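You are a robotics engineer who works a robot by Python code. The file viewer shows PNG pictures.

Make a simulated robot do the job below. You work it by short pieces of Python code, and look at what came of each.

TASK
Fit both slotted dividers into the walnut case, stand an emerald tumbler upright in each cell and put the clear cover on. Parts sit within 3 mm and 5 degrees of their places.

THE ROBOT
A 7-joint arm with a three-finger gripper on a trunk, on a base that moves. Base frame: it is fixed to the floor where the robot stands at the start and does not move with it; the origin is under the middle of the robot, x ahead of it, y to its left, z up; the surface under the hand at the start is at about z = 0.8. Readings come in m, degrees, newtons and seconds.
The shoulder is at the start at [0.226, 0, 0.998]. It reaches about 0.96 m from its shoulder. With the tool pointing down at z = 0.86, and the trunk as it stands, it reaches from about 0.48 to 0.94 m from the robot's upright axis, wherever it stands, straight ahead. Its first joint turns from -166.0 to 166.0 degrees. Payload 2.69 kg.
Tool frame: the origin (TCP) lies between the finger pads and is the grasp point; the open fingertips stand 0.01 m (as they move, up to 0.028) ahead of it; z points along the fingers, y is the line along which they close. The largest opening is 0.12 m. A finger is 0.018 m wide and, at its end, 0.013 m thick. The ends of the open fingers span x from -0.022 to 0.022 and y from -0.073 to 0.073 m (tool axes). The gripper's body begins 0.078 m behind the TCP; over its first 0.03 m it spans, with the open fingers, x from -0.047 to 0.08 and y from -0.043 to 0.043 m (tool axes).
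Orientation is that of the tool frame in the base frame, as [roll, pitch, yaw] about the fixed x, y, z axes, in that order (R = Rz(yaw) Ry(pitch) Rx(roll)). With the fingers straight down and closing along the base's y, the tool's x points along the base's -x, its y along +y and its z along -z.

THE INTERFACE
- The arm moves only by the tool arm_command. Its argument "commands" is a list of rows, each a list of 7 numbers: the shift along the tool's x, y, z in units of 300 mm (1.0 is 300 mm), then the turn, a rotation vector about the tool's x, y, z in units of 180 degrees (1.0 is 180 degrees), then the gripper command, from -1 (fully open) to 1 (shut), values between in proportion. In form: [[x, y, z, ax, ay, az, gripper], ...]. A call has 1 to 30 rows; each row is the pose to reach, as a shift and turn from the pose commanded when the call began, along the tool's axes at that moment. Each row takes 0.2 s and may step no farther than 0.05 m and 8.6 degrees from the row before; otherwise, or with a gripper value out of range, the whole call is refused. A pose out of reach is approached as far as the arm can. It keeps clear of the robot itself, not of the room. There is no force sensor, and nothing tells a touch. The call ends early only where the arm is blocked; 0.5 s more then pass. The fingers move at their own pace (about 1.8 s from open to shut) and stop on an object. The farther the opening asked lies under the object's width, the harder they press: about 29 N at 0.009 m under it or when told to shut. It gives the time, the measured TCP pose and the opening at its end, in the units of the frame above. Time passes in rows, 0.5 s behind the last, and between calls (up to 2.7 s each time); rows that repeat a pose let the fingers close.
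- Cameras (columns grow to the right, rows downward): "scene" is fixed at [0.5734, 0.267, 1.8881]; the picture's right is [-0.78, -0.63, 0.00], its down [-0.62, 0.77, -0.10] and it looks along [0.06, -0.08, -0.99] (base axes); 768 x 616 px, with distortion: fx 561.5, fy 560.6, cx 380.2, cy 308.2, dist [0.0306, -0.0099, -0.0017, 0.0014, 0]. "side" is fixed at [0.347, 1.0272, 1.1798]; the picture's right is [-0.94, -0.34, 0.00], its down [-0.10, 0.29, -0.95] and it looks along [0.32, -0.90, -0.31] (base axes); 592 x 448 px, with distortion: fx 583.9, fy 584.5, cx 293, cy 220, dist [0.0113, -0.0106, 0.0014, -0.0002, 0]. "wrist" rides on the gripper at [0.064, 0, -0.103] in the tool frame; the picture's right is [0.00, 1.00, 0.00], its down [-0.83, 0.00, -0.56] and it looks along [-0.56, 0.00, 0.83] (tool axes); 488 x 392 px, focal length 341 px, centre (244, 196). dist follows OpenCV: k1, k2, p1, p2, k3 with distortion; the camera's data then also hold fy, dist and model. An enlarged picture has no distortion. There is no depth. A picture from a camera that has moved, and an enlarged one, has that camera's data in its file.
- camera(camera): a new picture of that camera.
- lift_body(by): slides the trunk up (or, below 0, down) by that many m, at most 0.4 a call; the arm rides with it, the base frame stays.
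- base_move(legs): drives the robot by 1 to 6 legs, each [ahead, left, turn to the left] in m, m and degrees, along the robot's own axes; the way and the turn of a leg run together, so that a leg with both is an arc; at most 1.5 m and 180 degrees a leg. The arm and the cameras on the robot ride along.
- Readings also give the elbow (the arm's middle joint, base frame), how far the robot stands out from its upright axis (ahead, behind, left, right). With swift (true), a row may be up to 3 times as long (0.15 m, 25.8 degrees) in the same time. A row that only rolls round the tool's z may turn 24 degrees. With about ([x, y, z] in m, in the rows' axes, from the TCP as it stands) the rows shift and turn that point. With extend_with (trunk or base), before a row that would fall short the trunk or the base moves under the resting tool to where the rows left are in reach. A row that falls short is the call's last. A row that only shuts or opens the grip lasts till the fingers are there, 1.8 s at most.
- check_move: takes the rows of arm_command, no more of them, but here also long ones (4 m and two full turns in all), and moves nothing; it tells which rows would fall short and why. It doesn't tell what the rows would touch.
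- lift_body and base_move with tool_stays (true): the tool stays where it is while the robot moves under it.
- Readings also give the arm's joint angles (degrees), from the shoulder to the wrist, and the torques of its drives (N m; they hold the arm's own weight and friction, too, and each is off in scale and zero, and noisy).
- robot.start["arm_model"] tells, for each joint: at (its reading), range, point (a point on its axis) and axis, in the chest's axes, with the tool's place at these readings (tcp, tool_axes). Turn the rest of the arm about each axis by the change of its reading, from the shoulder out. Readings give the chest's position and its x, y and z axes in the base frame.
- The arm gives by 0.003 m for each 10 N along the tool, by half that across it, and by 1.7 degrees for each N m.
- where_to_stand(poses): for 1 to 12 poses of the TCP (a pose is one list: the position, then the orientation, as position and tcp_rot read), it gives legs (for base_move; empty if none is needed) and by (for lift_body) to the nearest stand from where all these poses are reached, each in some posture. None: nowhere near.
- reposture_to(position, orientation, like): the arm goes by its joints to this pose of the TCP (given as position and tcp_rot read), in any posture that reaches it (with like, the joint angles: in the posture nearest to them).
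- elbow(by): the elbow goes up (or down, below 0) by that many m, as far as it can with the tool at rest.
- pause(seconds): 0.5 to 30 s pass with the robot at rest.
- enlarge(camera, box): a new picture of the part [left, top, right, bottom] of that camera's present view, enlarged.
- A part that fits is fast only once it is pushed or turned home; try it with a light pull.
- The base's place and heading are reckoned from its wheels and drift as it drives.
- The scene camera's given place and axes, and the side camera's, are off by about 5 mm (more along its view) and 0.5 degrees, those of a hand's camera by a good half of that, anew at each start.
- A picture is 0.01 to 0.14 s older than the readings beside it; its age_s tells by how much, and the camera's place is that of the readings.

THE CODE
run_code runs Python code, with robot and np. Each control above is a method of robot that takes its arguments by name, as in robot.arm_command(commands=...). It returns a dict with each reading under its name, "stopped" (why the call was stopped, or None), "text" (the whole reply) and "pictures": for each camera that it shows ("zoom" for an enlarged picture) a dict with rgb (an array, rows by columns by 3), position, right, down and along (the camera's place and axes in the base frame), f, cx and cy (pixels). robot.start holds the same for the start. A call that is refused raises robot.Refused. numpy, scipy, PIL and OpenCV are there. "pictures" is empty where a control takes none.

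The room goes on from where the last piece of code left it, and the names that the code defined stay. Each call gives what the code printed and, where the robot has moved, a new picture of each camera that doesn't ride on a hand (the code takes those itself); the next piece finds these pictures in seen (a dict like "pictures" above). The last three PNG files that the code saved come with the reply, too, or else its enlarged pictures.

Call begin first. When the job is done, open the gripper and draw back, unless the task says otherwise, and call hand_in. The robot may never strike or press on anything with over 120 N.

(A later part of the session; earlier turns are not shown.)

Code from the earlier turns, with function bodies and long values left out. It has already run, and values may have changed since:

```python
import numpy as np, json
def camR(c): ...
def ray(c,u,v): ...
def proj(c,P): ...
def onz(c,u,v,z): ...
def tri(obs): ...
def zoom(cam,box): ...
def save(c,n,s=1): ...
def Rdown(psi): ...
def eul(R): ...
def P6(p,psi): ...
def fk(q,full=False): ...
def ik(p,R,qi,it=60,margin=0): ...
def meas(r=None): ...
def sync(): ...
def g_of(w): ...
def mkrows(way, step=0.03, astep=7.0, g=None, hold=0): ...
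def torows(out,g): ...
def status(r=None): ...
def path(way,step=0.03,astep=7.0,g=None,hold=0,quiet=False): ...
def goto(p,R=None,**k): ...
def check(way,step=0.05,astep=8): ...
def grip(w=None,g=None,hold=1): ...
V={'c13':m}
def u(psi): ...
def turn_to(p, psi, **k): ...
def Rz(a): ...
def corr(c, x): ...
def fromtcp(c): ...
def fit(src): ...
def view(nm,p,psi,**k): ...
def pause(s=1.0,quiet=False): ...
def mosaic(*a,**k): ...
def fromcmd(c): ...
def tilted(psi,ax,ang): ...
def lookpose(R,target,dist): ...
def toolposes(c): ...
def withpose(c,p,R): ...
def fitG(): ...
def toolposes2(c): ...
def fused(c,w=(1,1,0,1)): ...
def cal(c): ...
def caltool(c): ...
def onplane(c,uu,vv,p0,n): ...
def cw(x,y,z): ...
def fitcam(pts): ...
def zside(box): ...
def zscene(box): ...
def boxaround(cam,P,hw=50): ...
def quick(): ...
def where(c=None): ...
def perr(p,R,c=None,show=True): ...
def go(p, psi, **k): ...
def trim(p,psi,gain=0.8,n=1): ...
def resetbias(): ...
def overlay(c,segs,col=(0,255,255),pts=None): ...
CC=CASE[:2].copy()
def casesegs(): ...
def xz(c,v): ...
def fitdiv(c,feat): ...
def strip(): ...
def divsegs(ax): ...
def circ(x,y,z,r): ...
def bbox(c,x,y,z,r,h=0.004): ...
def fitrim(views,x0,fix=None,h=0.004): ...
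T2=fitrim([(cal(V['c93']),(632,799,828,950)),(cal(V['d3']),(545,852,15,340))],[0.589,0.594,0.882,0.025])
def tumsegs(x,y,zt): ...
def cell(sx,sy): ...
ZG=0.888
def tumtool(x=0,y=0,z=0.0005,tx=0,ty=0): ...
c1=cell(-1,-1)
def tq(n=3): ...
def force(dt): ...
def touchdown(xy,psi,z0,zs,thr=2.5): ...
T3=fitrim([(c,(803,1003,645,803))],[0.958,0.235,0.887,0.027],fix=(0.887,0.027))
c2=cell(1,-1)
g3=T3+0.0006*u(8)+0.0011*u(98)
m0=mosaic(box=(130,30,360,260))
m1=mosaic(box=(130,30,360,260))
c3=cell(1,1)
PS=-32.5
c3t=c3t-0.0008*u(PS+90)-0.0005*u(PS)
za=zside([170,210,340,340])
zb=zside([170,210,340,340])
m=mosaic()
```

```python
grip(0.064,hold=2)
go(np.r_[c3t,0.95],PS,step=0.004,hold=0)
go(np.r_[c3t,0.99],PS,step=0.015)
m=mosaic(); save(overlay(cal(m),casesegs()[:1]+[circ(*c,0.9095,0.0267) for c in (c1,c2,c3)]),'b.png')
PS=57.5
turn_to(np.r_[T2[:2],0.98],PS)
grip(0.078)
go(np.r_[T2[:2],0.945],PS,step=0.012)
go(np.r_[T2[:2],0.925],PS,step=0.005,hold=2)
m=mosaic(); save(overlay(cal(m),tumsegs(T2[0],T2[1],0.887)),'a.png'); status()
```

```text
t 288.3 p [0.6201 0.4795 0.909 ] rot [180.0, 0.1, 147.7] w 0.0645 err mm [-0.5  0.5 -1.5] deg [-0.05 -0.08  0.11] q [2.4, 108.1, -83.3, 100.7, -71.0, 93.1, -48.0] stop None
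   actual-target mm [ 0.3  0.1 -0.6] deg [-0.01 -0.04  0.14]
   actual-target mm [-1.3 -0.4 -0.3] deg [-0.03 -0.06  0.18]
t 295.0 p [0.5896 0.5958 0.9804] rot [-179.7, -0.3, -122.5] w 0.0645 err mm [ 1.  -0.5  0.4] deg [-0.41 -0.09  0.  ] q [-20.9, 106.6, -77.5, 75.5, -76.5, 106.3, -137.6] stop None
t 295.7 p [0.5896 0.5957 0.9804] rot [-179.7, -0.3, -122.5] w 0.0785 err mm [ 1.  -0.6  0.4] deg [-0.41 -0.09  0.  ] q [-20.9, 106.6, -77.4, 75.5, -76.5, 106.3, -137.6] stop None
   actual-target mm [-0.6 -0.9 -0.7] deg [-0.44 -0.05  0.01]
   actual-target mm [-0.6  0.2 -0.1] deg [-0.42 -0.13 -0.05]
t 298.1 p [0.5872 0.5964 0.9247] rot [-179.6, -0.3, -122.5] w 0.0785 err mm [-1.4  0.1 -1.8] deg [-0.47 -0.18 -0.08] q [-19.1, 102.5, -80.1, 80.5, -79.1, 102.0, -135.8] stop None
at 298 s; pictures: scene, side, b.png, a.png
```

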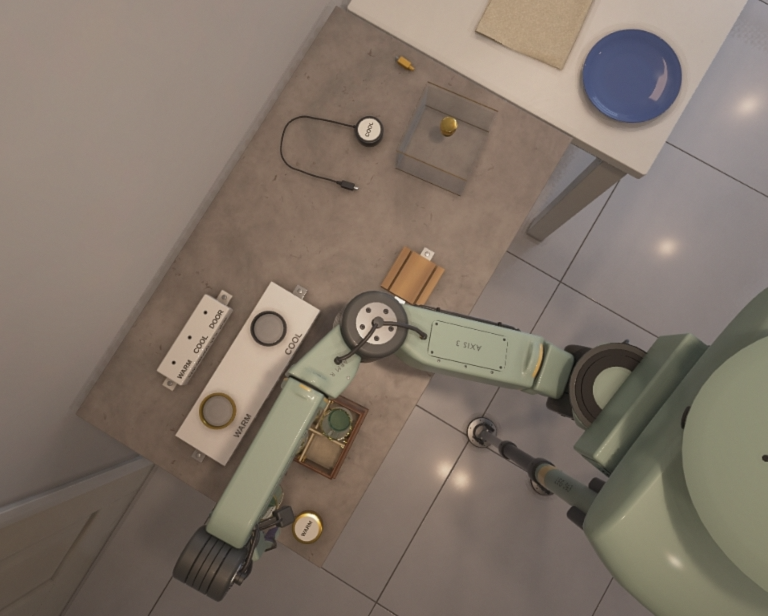

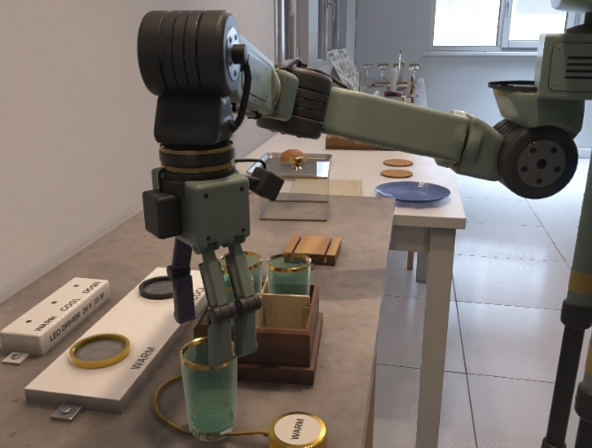

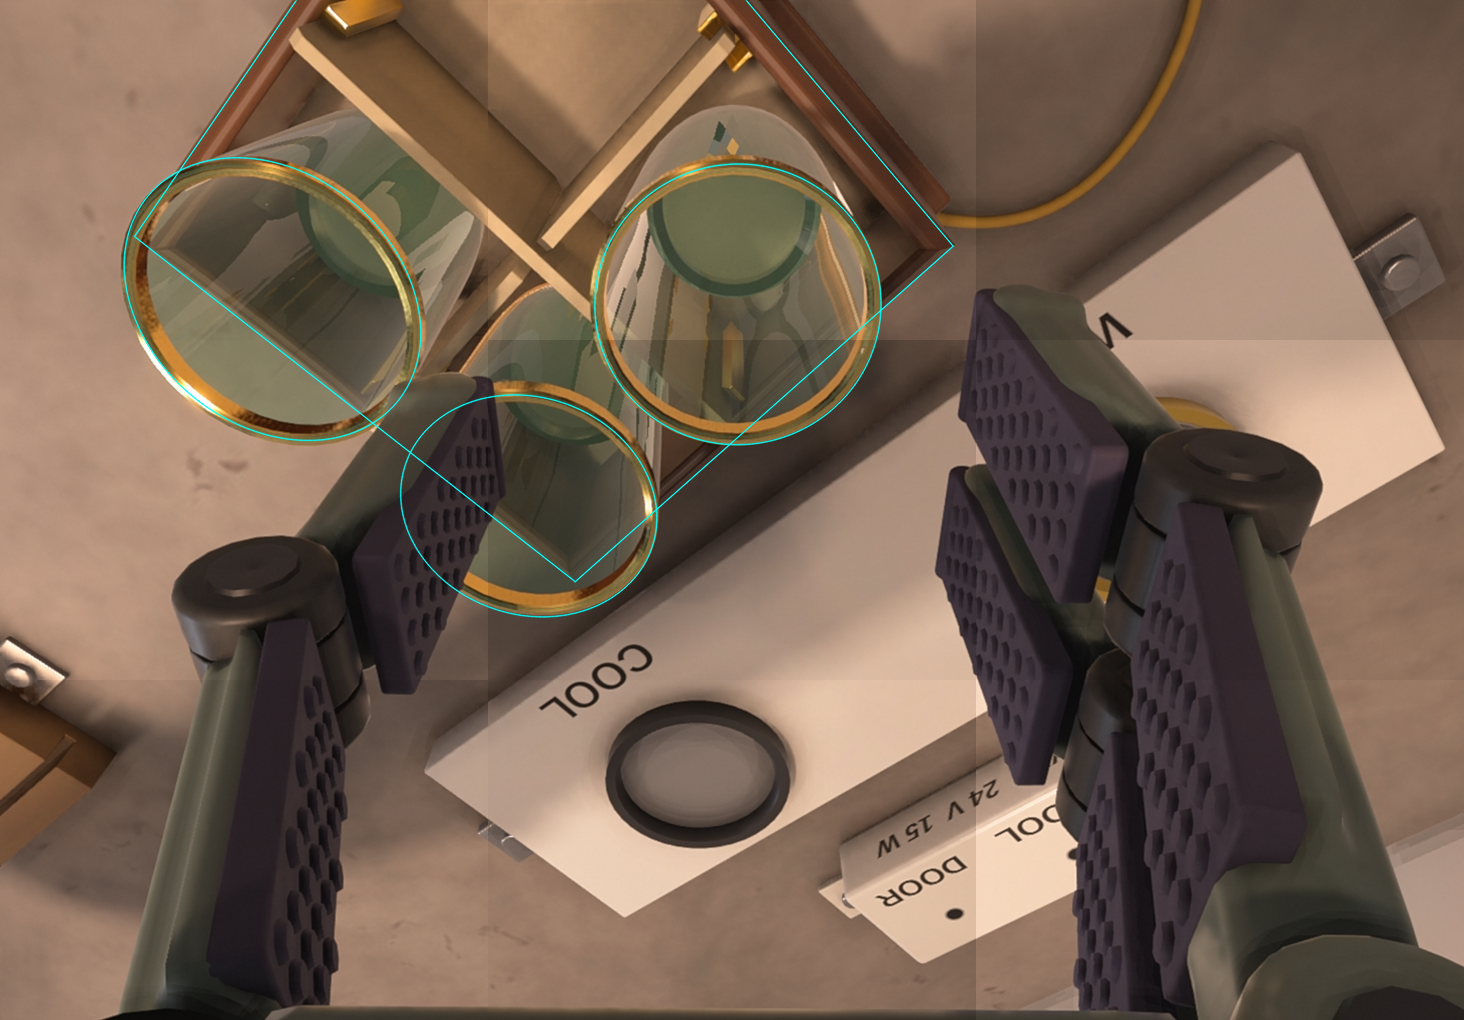

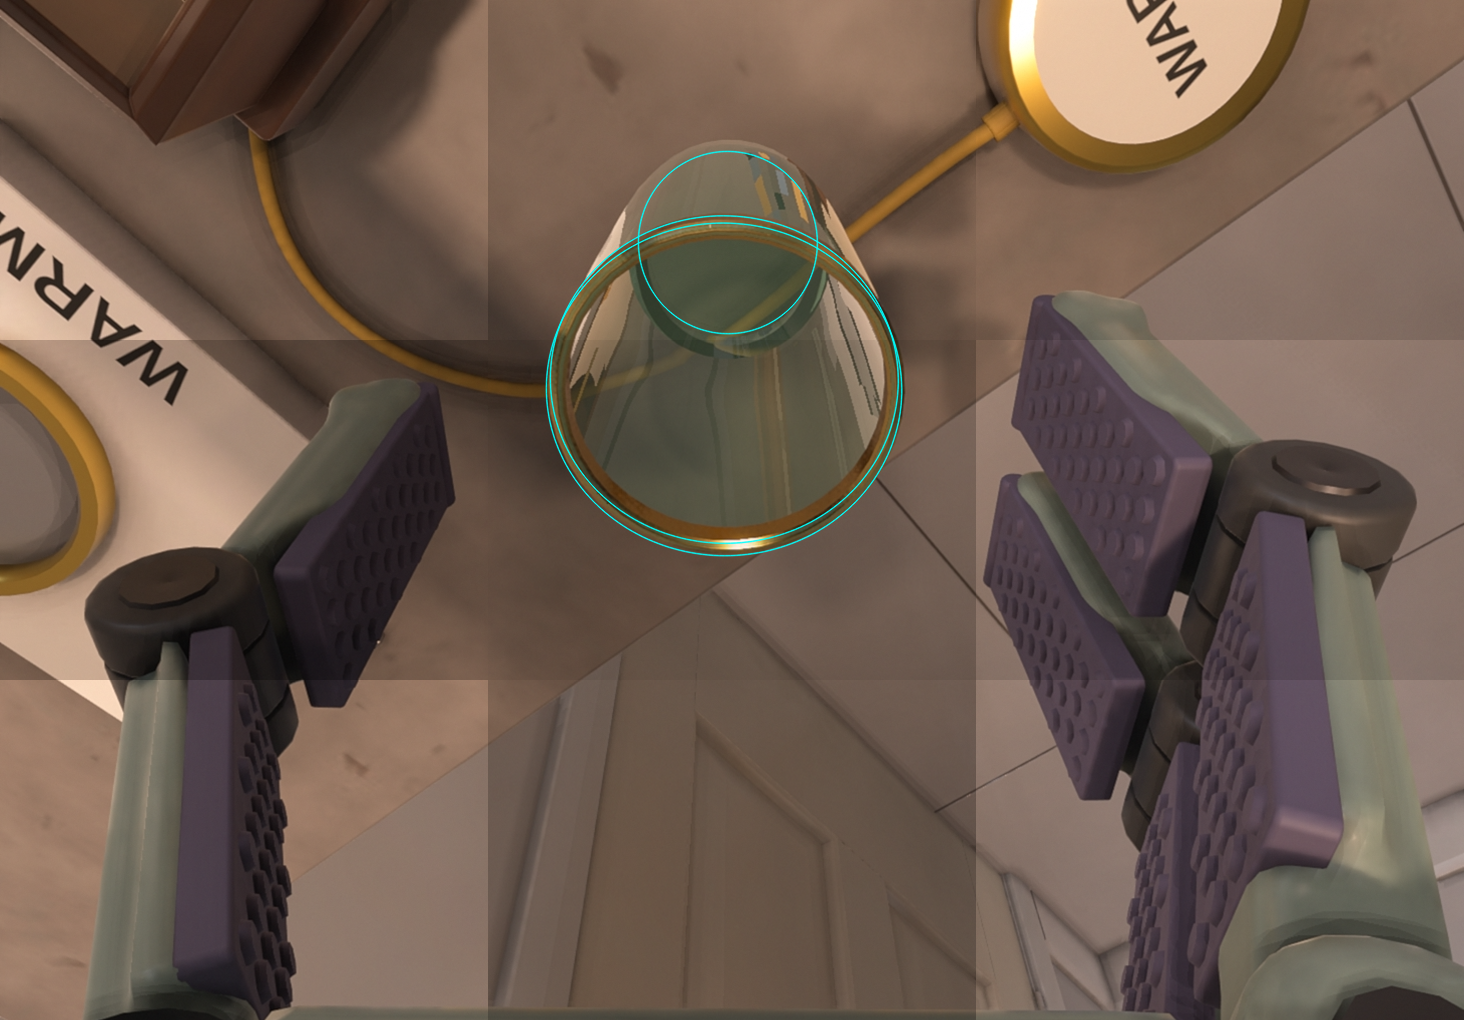

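```python
g2=T2[:2]-0.0003*u(PS+90)
go(np.r_[g2,ZG],PS,step=0.005,hold=2)
grip(0.060); m0=mosaic(box=(130,30,360,260))
grip(0.047,hold=3)
go(np.r_[g2,ZG+0.015],PS,step=0.002)
m1=mosaic(box=(130,30,360,260)); status()
save(np.hstack([overlay(caltool(m0),tumtool()),overlay(caltool(m1),tumtool())]),'a.png')
save(zside([140,320,340,448]),'b.png',1.5)
```

```text
actual-target mm [-0.1  0.1 -0.3] deg [-0.42 -0.06 -0.06]
t 301.2 p [0.5889 0.5967 0.8878] rot [-179.7, -0.3, -122.5] w 0.0601 err mm [ 0.   0.6 -1.7] deg [-0.41 -0.09 -0.09] q [-18.3, 99.7, -82.4, 82.9, -81.2, 99.1, -135.1] stop None
t 302.6 p [0.5888 0.5967 0.8879] rot [-179.6, -0.3, -122.5] w 0.0524 err mm [-0.1  0.6 -1.6] deg [-0.47 -0.18 -0.08] q [-18.3, 99.7, -82.4, 82.9, -81.2, 99.1, -135.1] stop None
   actual-target mm [-0.1  0.5 -0.5] deg [-0.41 -0.01 -0.04]
t 304.5 p [0.5883 0.5967 0.9032] rot [-179.7, -0.3, -122.5] w 0.0524 err mm [-0.6  0.6 -1.3] deg [-0.41 -0.09 -0.09] q [-18.6, 100.8, -81.5, 82.0, -80.2, 100.2, -135.4] stop None
at 305 s; pictures: scene, side, a.png, b.png
```

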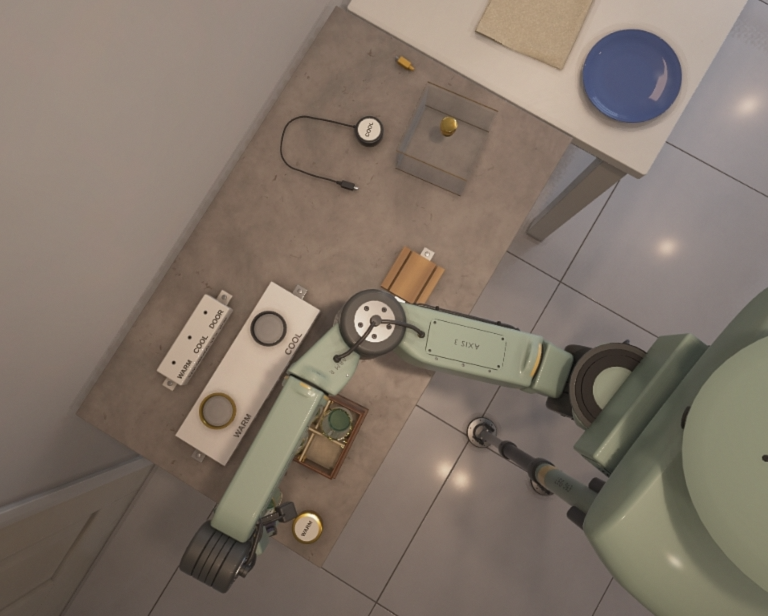

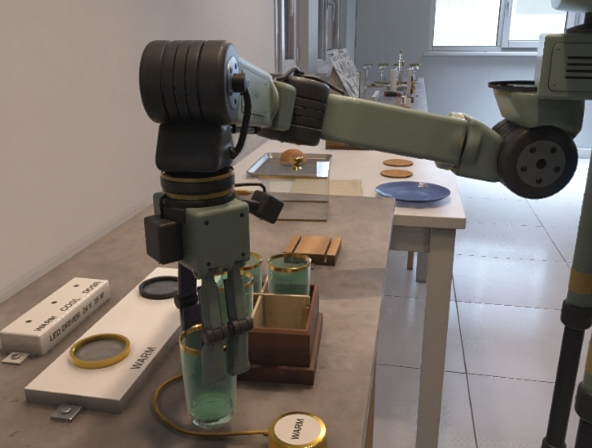

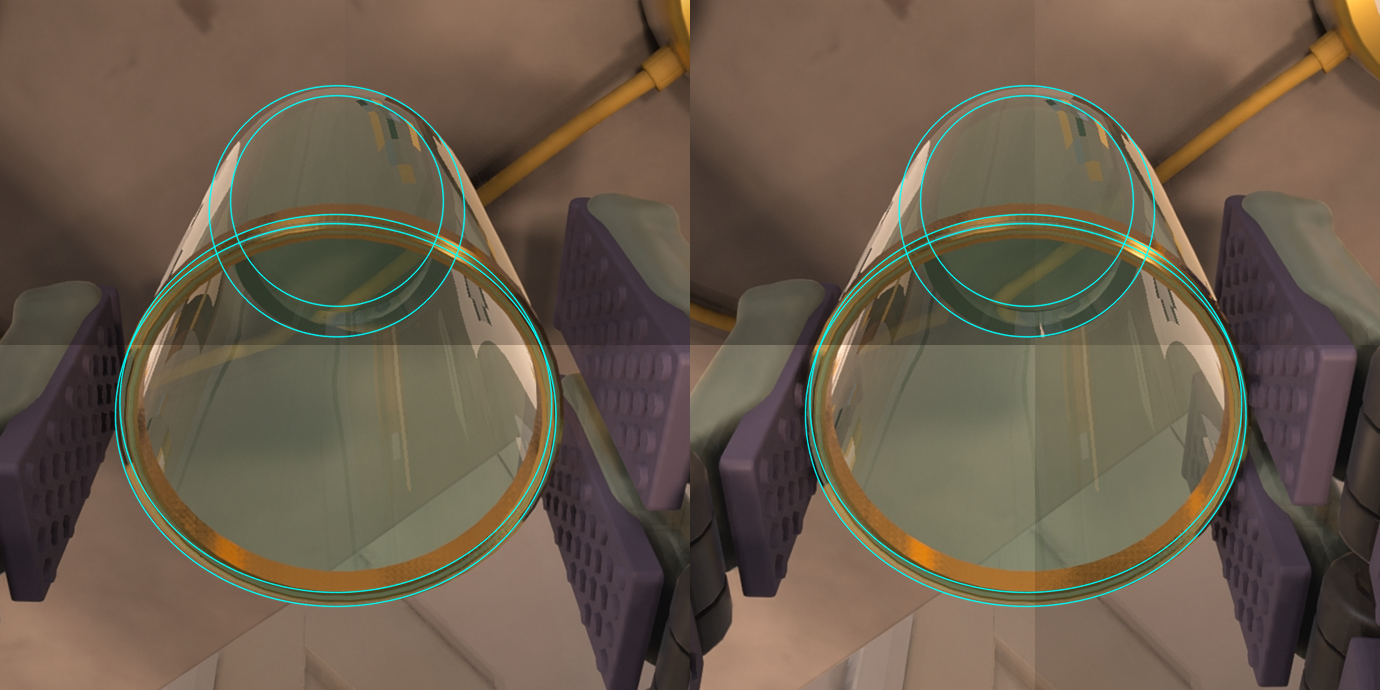

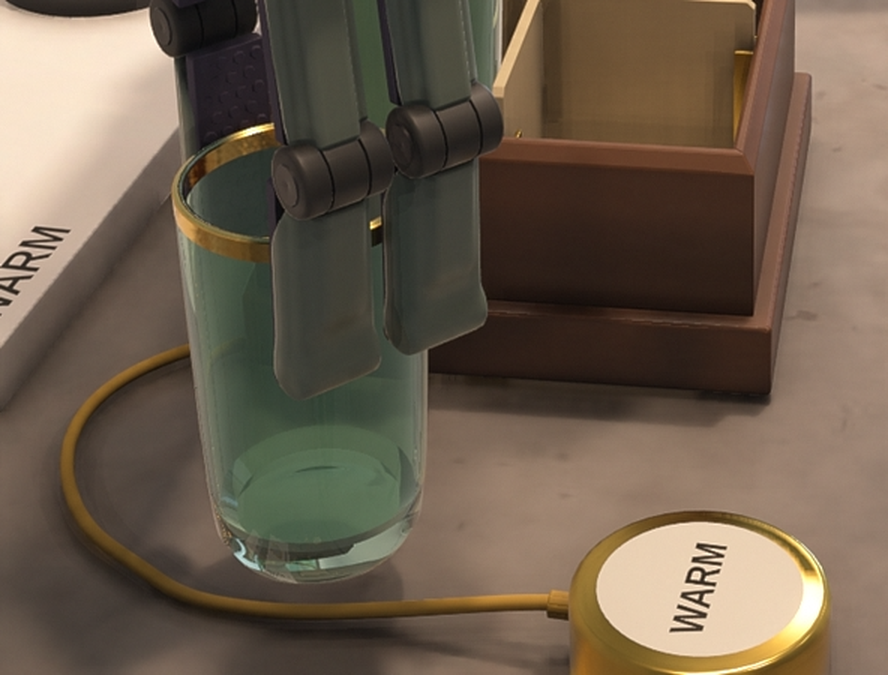

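```python
go(np.r_[g2,1.02],PS,step=0.012,hold=0)
c4=cell(-1,1)
c4t=c4+0.0005*u(PS)-0.0003*u(PS+90)
go(np.r_[c4t,1.02],PS,step=0.015)
go(np.r_[c4t,1.003],PS,step=0.004,hold=3)
go(np.r_[c4t,0.975],PS,step=0.004,hold=2)
m=mosaic(); save(overlay(cal(m),casesegs()[:1]+[circ(*c4,fused(m)[0][2]-0.088,0.0205),circ(*c4,fused(m)[0][2]-0.0005,0.0267)]),'a.png')
save(zside([180,215,350,345]),'b.png',2)
```

```text
actual-target mm [-1.9  0.7 -0.9] deg [-0.38 -0.03 -0.  ]
   actual-target mm [-0.7 -0.2  0.4] deg [-0.17 -0.16 -0.  ]
   actual-target mm [ 0.2 -0.  -0.4] deg [-0.24 -0.08  0.02]
   actual-target mm [1.  0.3 0.2] deg [-0.22 -0.08  0.02]
at 313 s; pictures: scene, side, a.png, b.png
```

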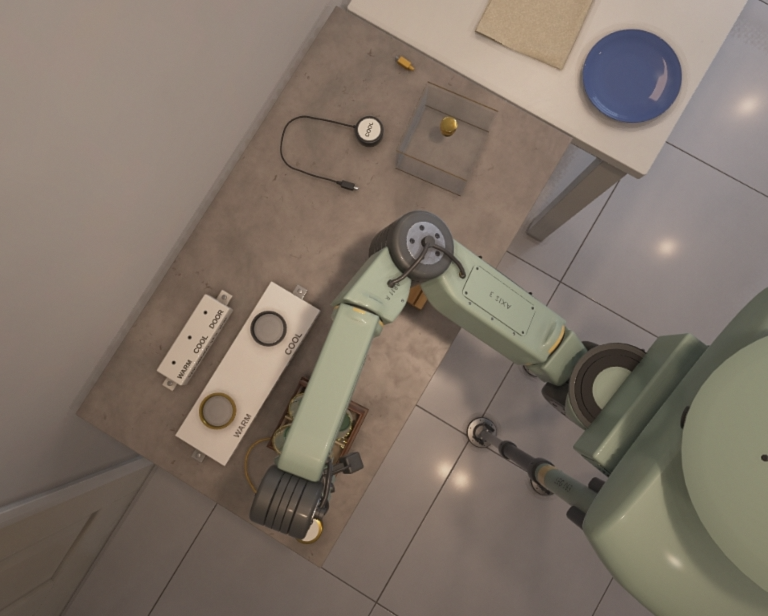

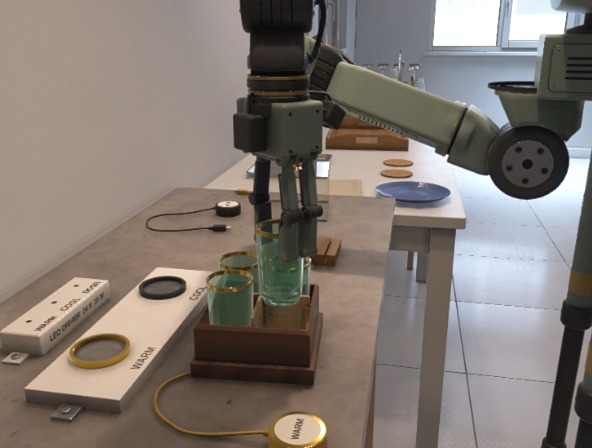

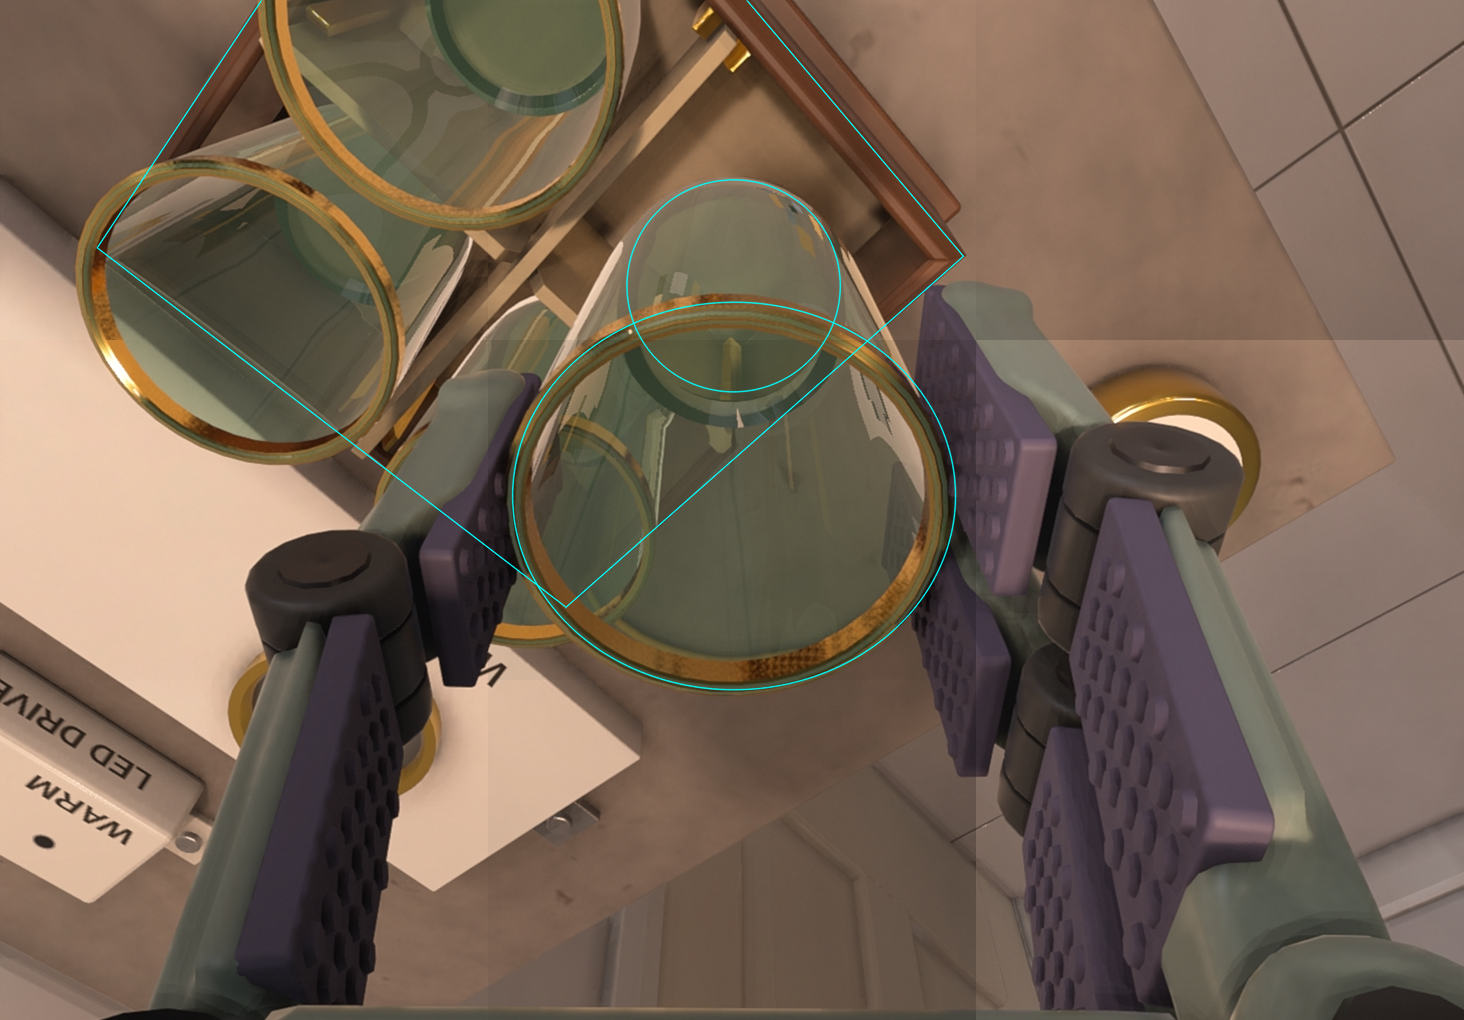

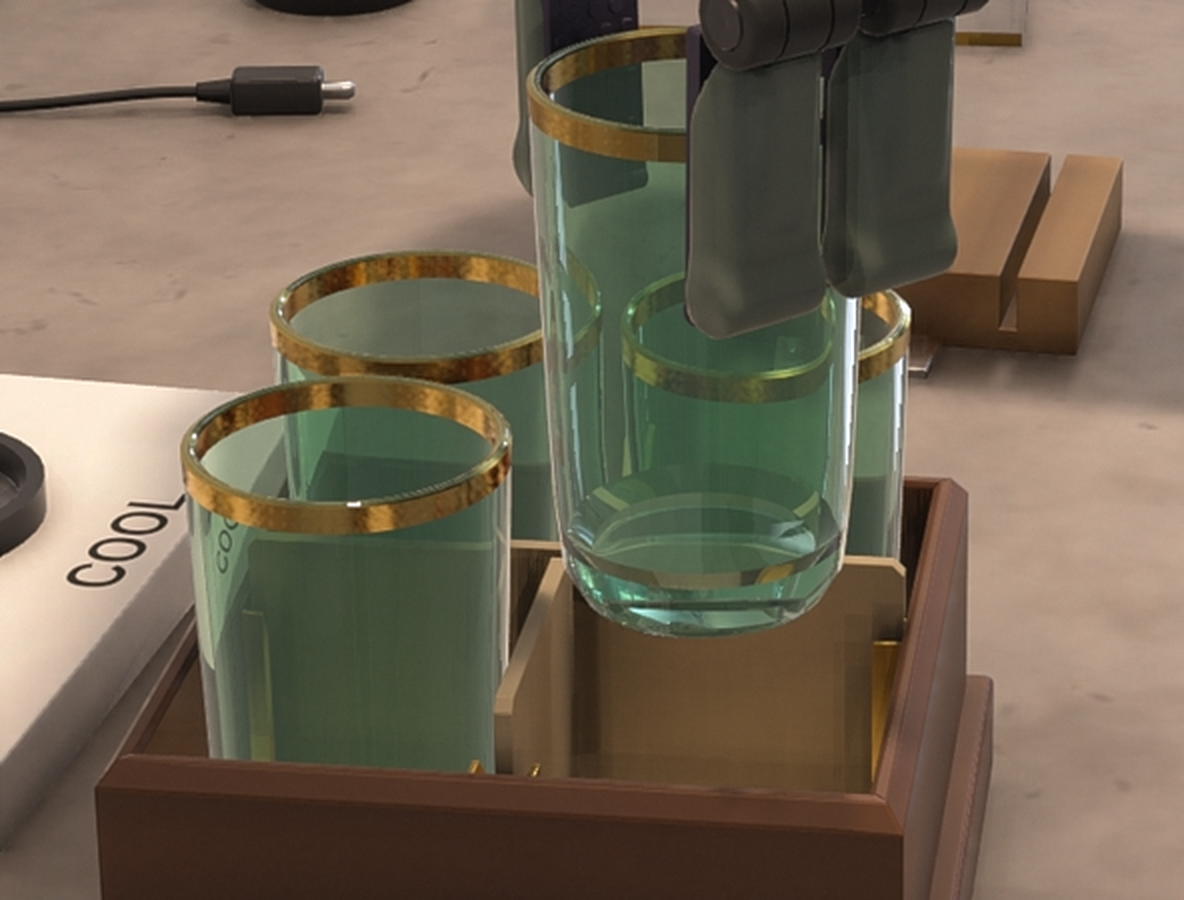

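```python
c4t=c4t+0.0004*u(PS+90)-0.0003*u(PS)
go(np.r_[c4t,0.945],PS,step=0.003,hold=1); za=zside([180,215,350,345])
go(np.r_[c4t,0.922],PS,step=0.003)
zz=touchdown(c4t,PS,0.915,[0.912,0.911,0.910,0.909,0.908],thr=2.0)
zb=zside([180,215,350,345]); save(np.hstack([za['rgb'],zb['rgb']]),'b.png',1.4)
m=mosaic(); save(overlay(cal(m),casesegs()[:1]+[circ(*c4,0.822,0.0205),circ(*c4,0.9095,0.0267)]),'a.png')
```

```text
actual-target mm [-0.2 -0.3 -0.3] deg [-0.21 -0.1   0.04]
   actual-target mm [-0.7  1.2 -0.1] deg [-0.19 -0.11  0.05]
   actual-target mm [-0.4  0.  -0.3] deg [-0.24 -0.15  0.02]
   actual-target mm [-0.8 -0.6 -0. ] deg [-0.25 -0.14 -0.  ]
0.912 F [-0.   0.2 -0.3]
   actual-target mm [-0.8 -0.7  0.3] deg [-0.28 -0.1  -0.01]
0.911 F [0.1 0.  0.3]
   actual-target mm [-0.2  0.3  0.4] deg [-0.24 -0.13  0.01]
0.91 F [-0.1 -0.2  1.2]
   actual-target mm [-0.1  0.5  0.9] deg [-0.22 -0.15 -0.01]
0.909 F [0.5 0.6 1.3]
   actual-target mm [-0.2  0.5  1.8] deg [-0.25 -0.19 -0.  ]
0.908 F [0.3 0.5 2.7]
at 328 s; pictures: scene, side, b.png, a.png
```

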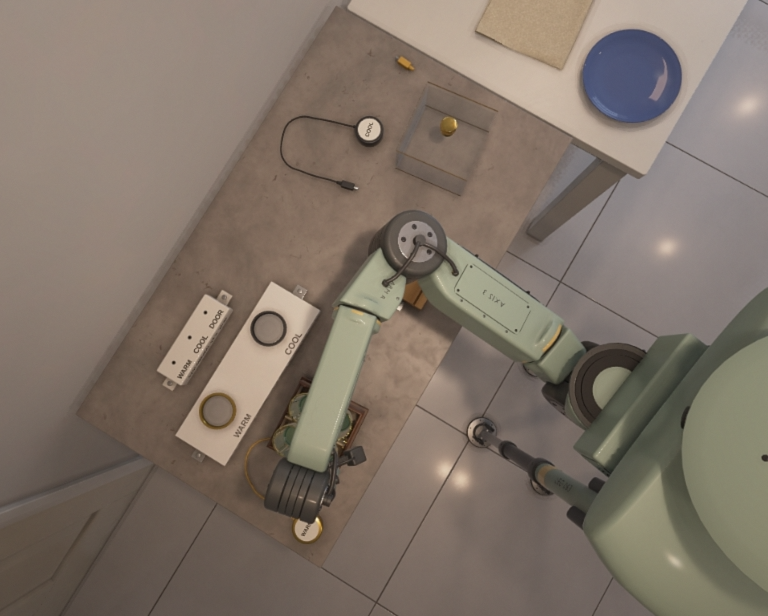

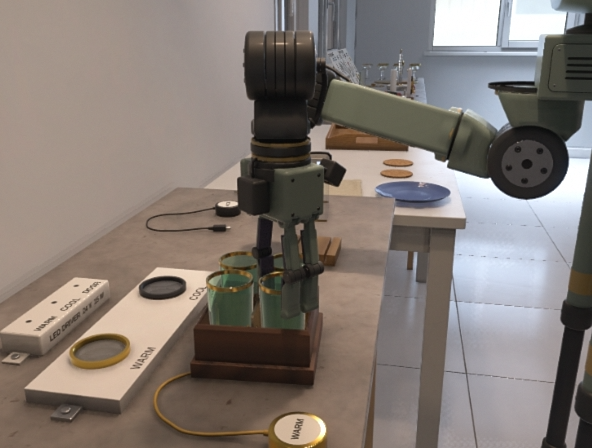

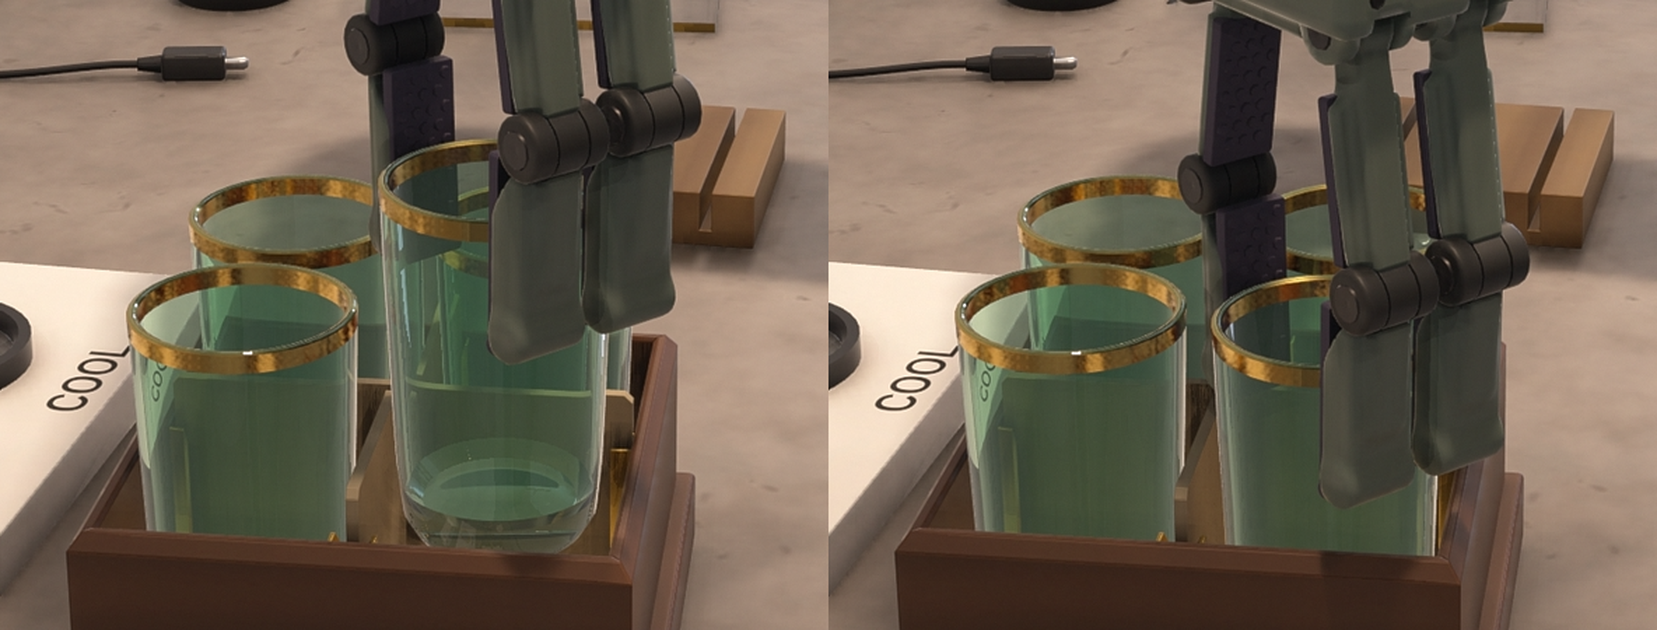

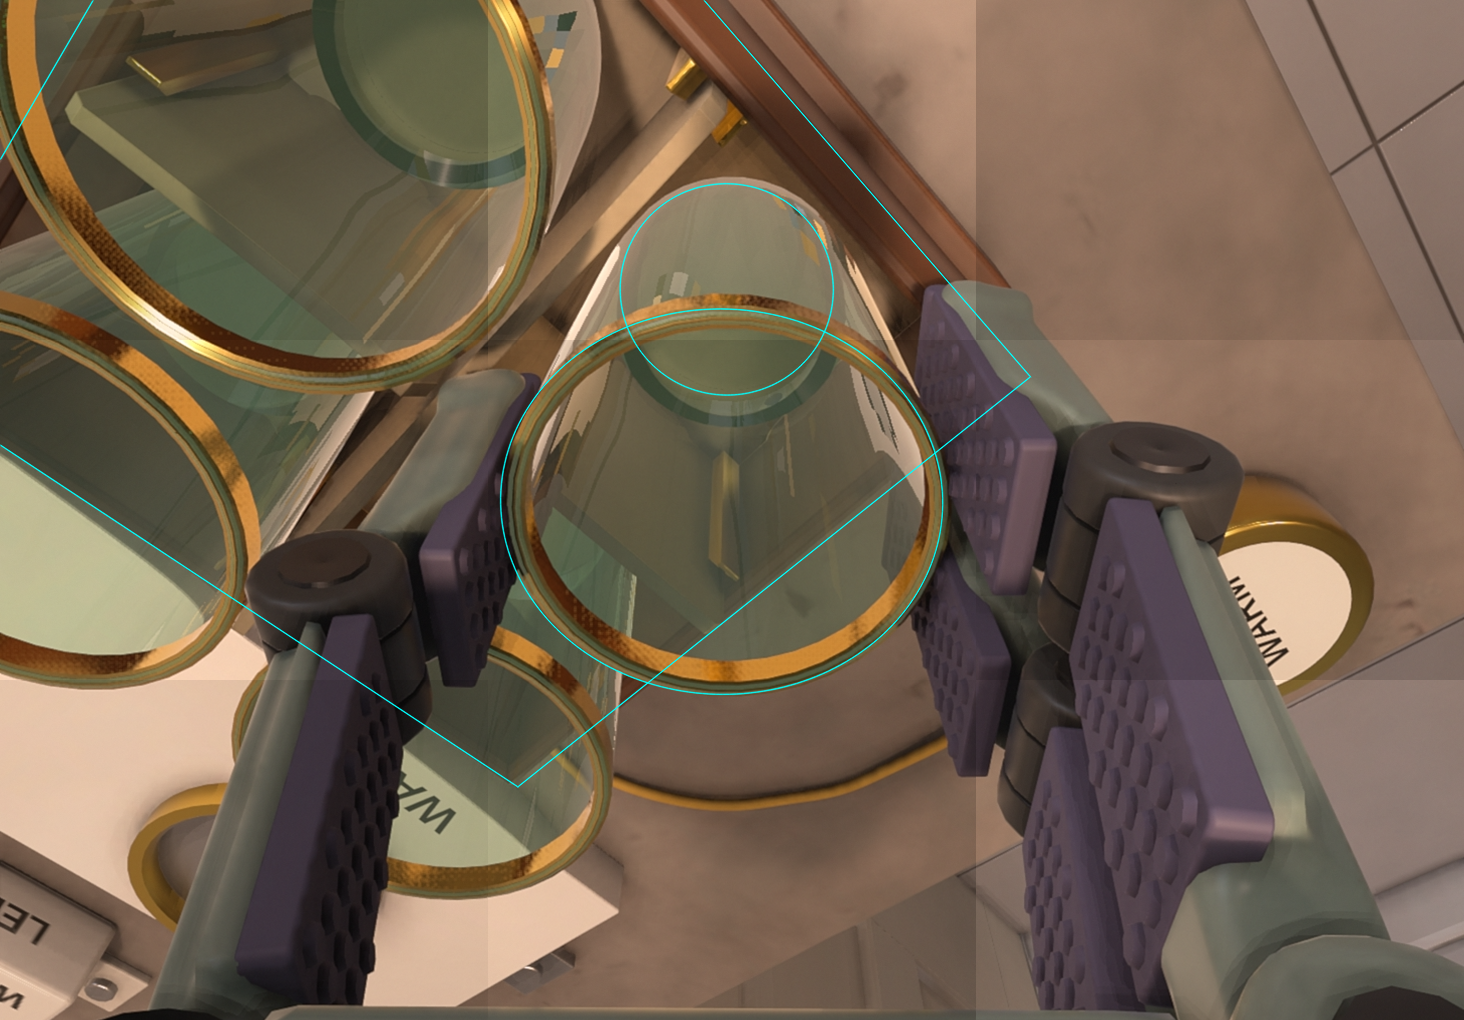

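```python
go(np.r_[c4t,0.9095],PS,step=0.001)
grip(0.064,hold=2)
go(np.r_[c4t,0.95],PS,step=0.004,hold=0)
go(np.r_[c4t,1.0],PS,step=0.015)
turn_to(np.r_[CC,1.02],12.5)
grip(0.12)
R=tilted(12.5,'y',25); p=lookpose(R,np.r_[CC,0.88]+0.02*np.r_[u(12.5),0],0.27); print(p)
check([(p,R)])
goto(p,R,hold=2,astep=5); m=mosaic(); V['top4']=m
save(overlay(cal(m),casesegs()[:1]+[circ(*c,0.9095,0.027) for c in (c1,c2,c3,c4)]),'a.png')
goto(np.r_[CC,1.02],12.5,hold=1)
```

```text
actual-target mm [-0.8 -0.6  0.4] deg [-0.32 -0.08 -0.01]
t 329.2 p [0.5608 0.4671 0.9098] rot [-179.7, -0.3, -122.5] w 0.0635 err mm [-0.9  0.2 -1.2] deg [-0.41 -0.09 -0.09] q [1.5, 102.6, -76.4, 109.9, -73.4, 98.5, -126.7] stop None
   actual-target mm [ 0.4 -0.5 -1.3] deg [-0.29 -0.06 -0.03]
   actual-target mm [-0.8 -1.3 -1.3] deg [-0.3  -0.06 -0.  ]
t 334.8 p [0.5976 0.4442 1.0179] rot [-179.9, -0.2, -167.5] w 0.0635 err mm [-0.4  0.7 -2.1] deg [-0.14  0.17  0.  ] q [6.5, 115.3, -71.9, 99.3, -61.2, 102.2, -92.6] stop None
t 336.2 p [0.5976 0.4442 1.0179] rot [-179.8, -0.2, -167.5] w 0.1195 err mm [-0.4  0.7 -2.1] deg [-0.24  0.15  0.  ] q [6.5, 115.3, -71.9, 99.3, -61.3, 102.2, -92.6] stop None
[0.5914 0.442  1.0264]
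every row is in reach
t 337.9 p [0.5907 0.4429 1.0234] rot [-179.7, -25.1, -167.6] w 0.1195 err mm [-0.7  0.9 -3. ] deg [-0.29  0.04  0.03] q [1.6, 109.2, -74.7, 84.4, -45.5, 111.0, -96.1] stop None
t 339.2 p [0.5981 0.4429 1.0187] rot [-179.9, -0.1, -167.6] w 0.1195 err mm [ 0.1 -0.6 -1.3] deg [-0.12  0.08 -0.1 ] q [7.0, 115.7, -72.0, 99.7, -61.0, 101.6, -92.7] stop None
at 339 s; pictures: scene, side, a.png
```

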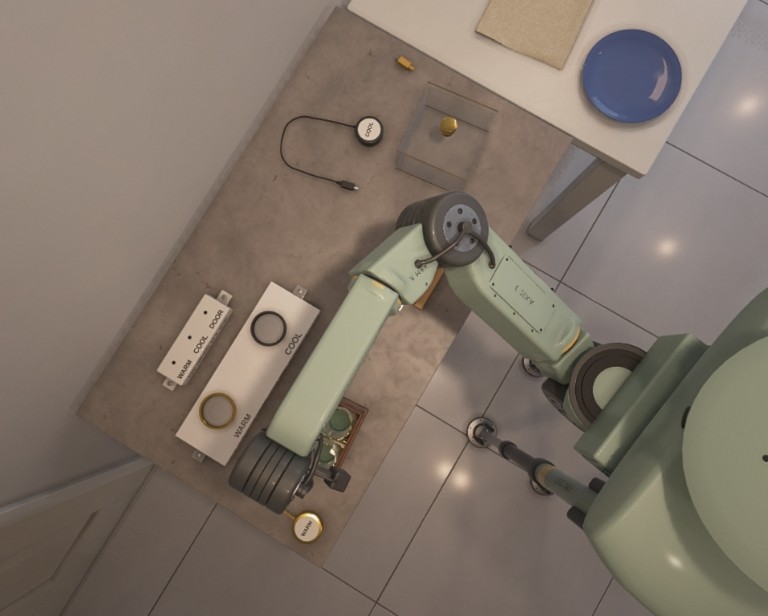

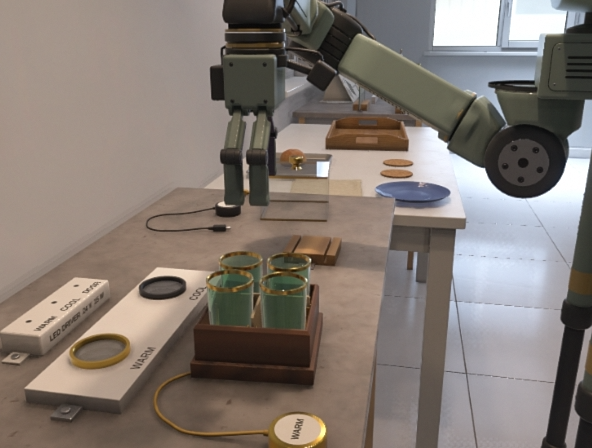

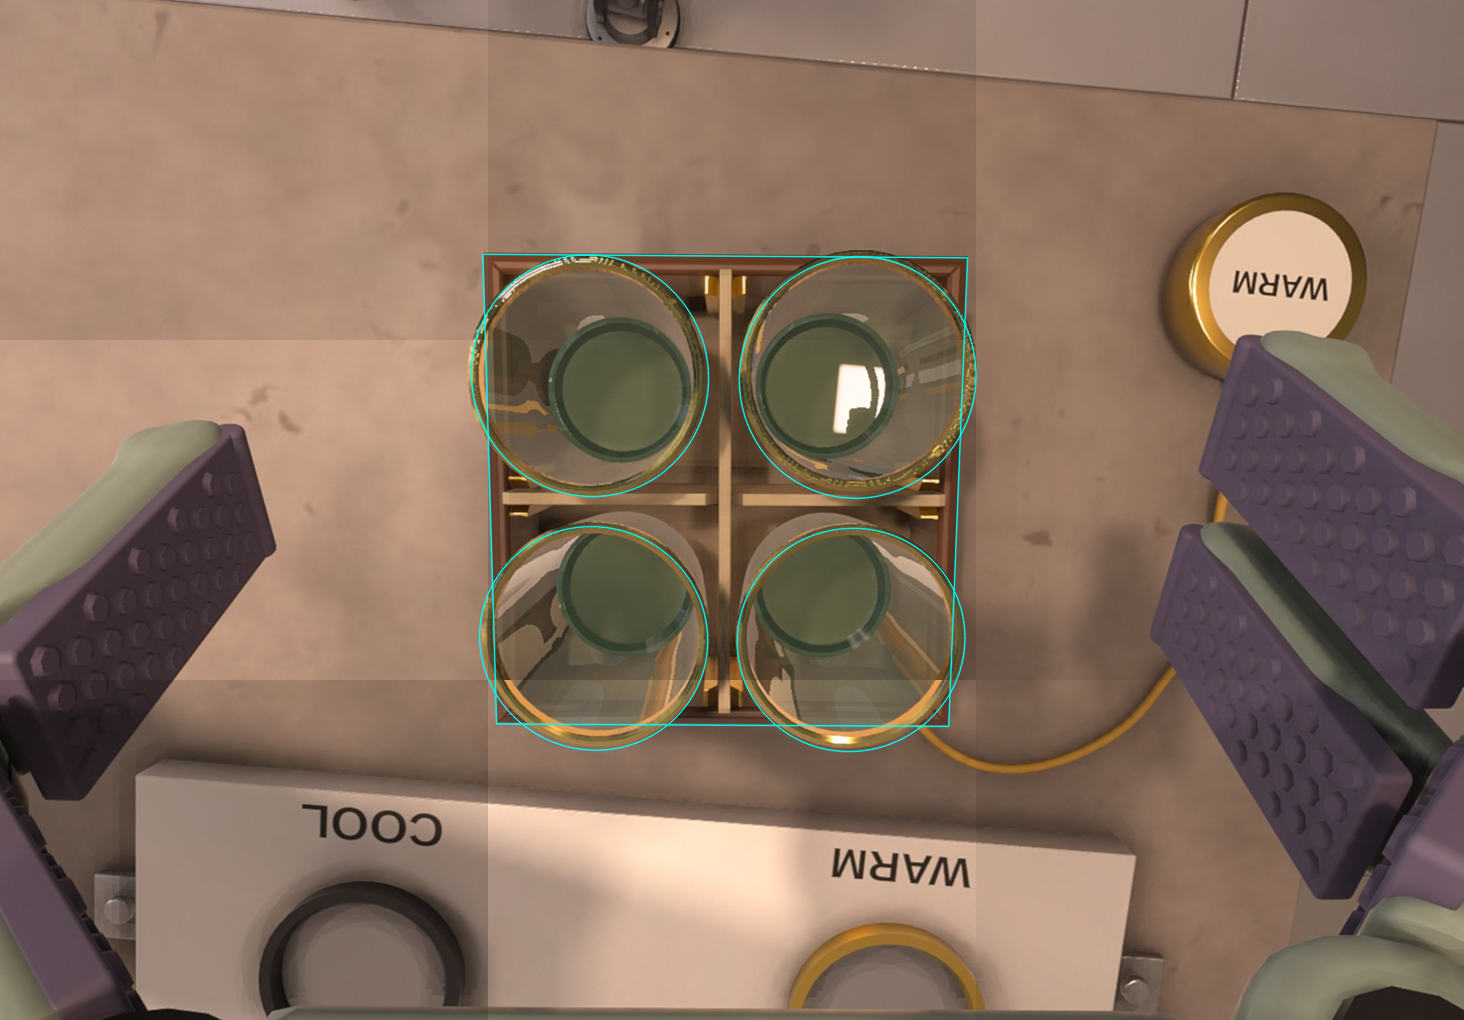

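```python
KV=np.array([0.749,-0.121])
check([((0.70,0.1,1.02),-20),(np.r_[KV-0.06*u(-76),1.0],-76)])
turn_to((0.70,0.1,1.02),-20)
view('k1',np.r_[KV-0.06*u(-76),1.0],-76); save(V['k1'],'a.png')
view('k2',np.r_[KV-0.06*u(-166),1.0],-166); save(V['k2'],'b.png')
view('k3',np.r_[KV-0.07*u(-6),1.0],-6); save(V['k3'],'c.png')
```

```text
every row is in reach
t 342.3 p [0.6984 0.099  1.0188] rot [179.9, 0.1, 160.0] w 0.1195 err mm [-1.6 -1.  -1.2] deg [ 0.06 -0.13  0.  ] q [59.5, 108.1, -61.7, 110.1, -62.1, 108.3, -100.5] stop None
t 344.4 p [ 0.734  -0.0612  0.9986] rot [179.9, -0.4, 104.2] w 0.1195 err mm [-0.5  1.6 -1.4] deg [0.41 0.   0.2 ] q [74.9, 109.1, -70.1, 100.2, -66.7, 104.8, -72.5] stop None
t 347.9 p [ 0.8062 -0.1067  0.9991] rot [-180.0, 0.1, 13.8] w 0.1195 err mm [-1.  -0.2 -0.9] deg [-0.02  0.1  -0.2 ] q [67.1, 116.2, -83.6, 81.2, -64.7, 99.6, 3.8] stop None
t 353.3 p [ 0.6784 -0.1128  0.9997] rot [-179.9, 0.1, 173.8] w 0.1195 err mm [-1.   0.9 -0.3] deg [-0.11 -0.09 -0.2 ] q [86.1, 107.0, -66.3, 105.7, -66.4, 106.8, -147.2] stop None
at 353 s; pictures: scene, side, a.png, b.png, c.png
```

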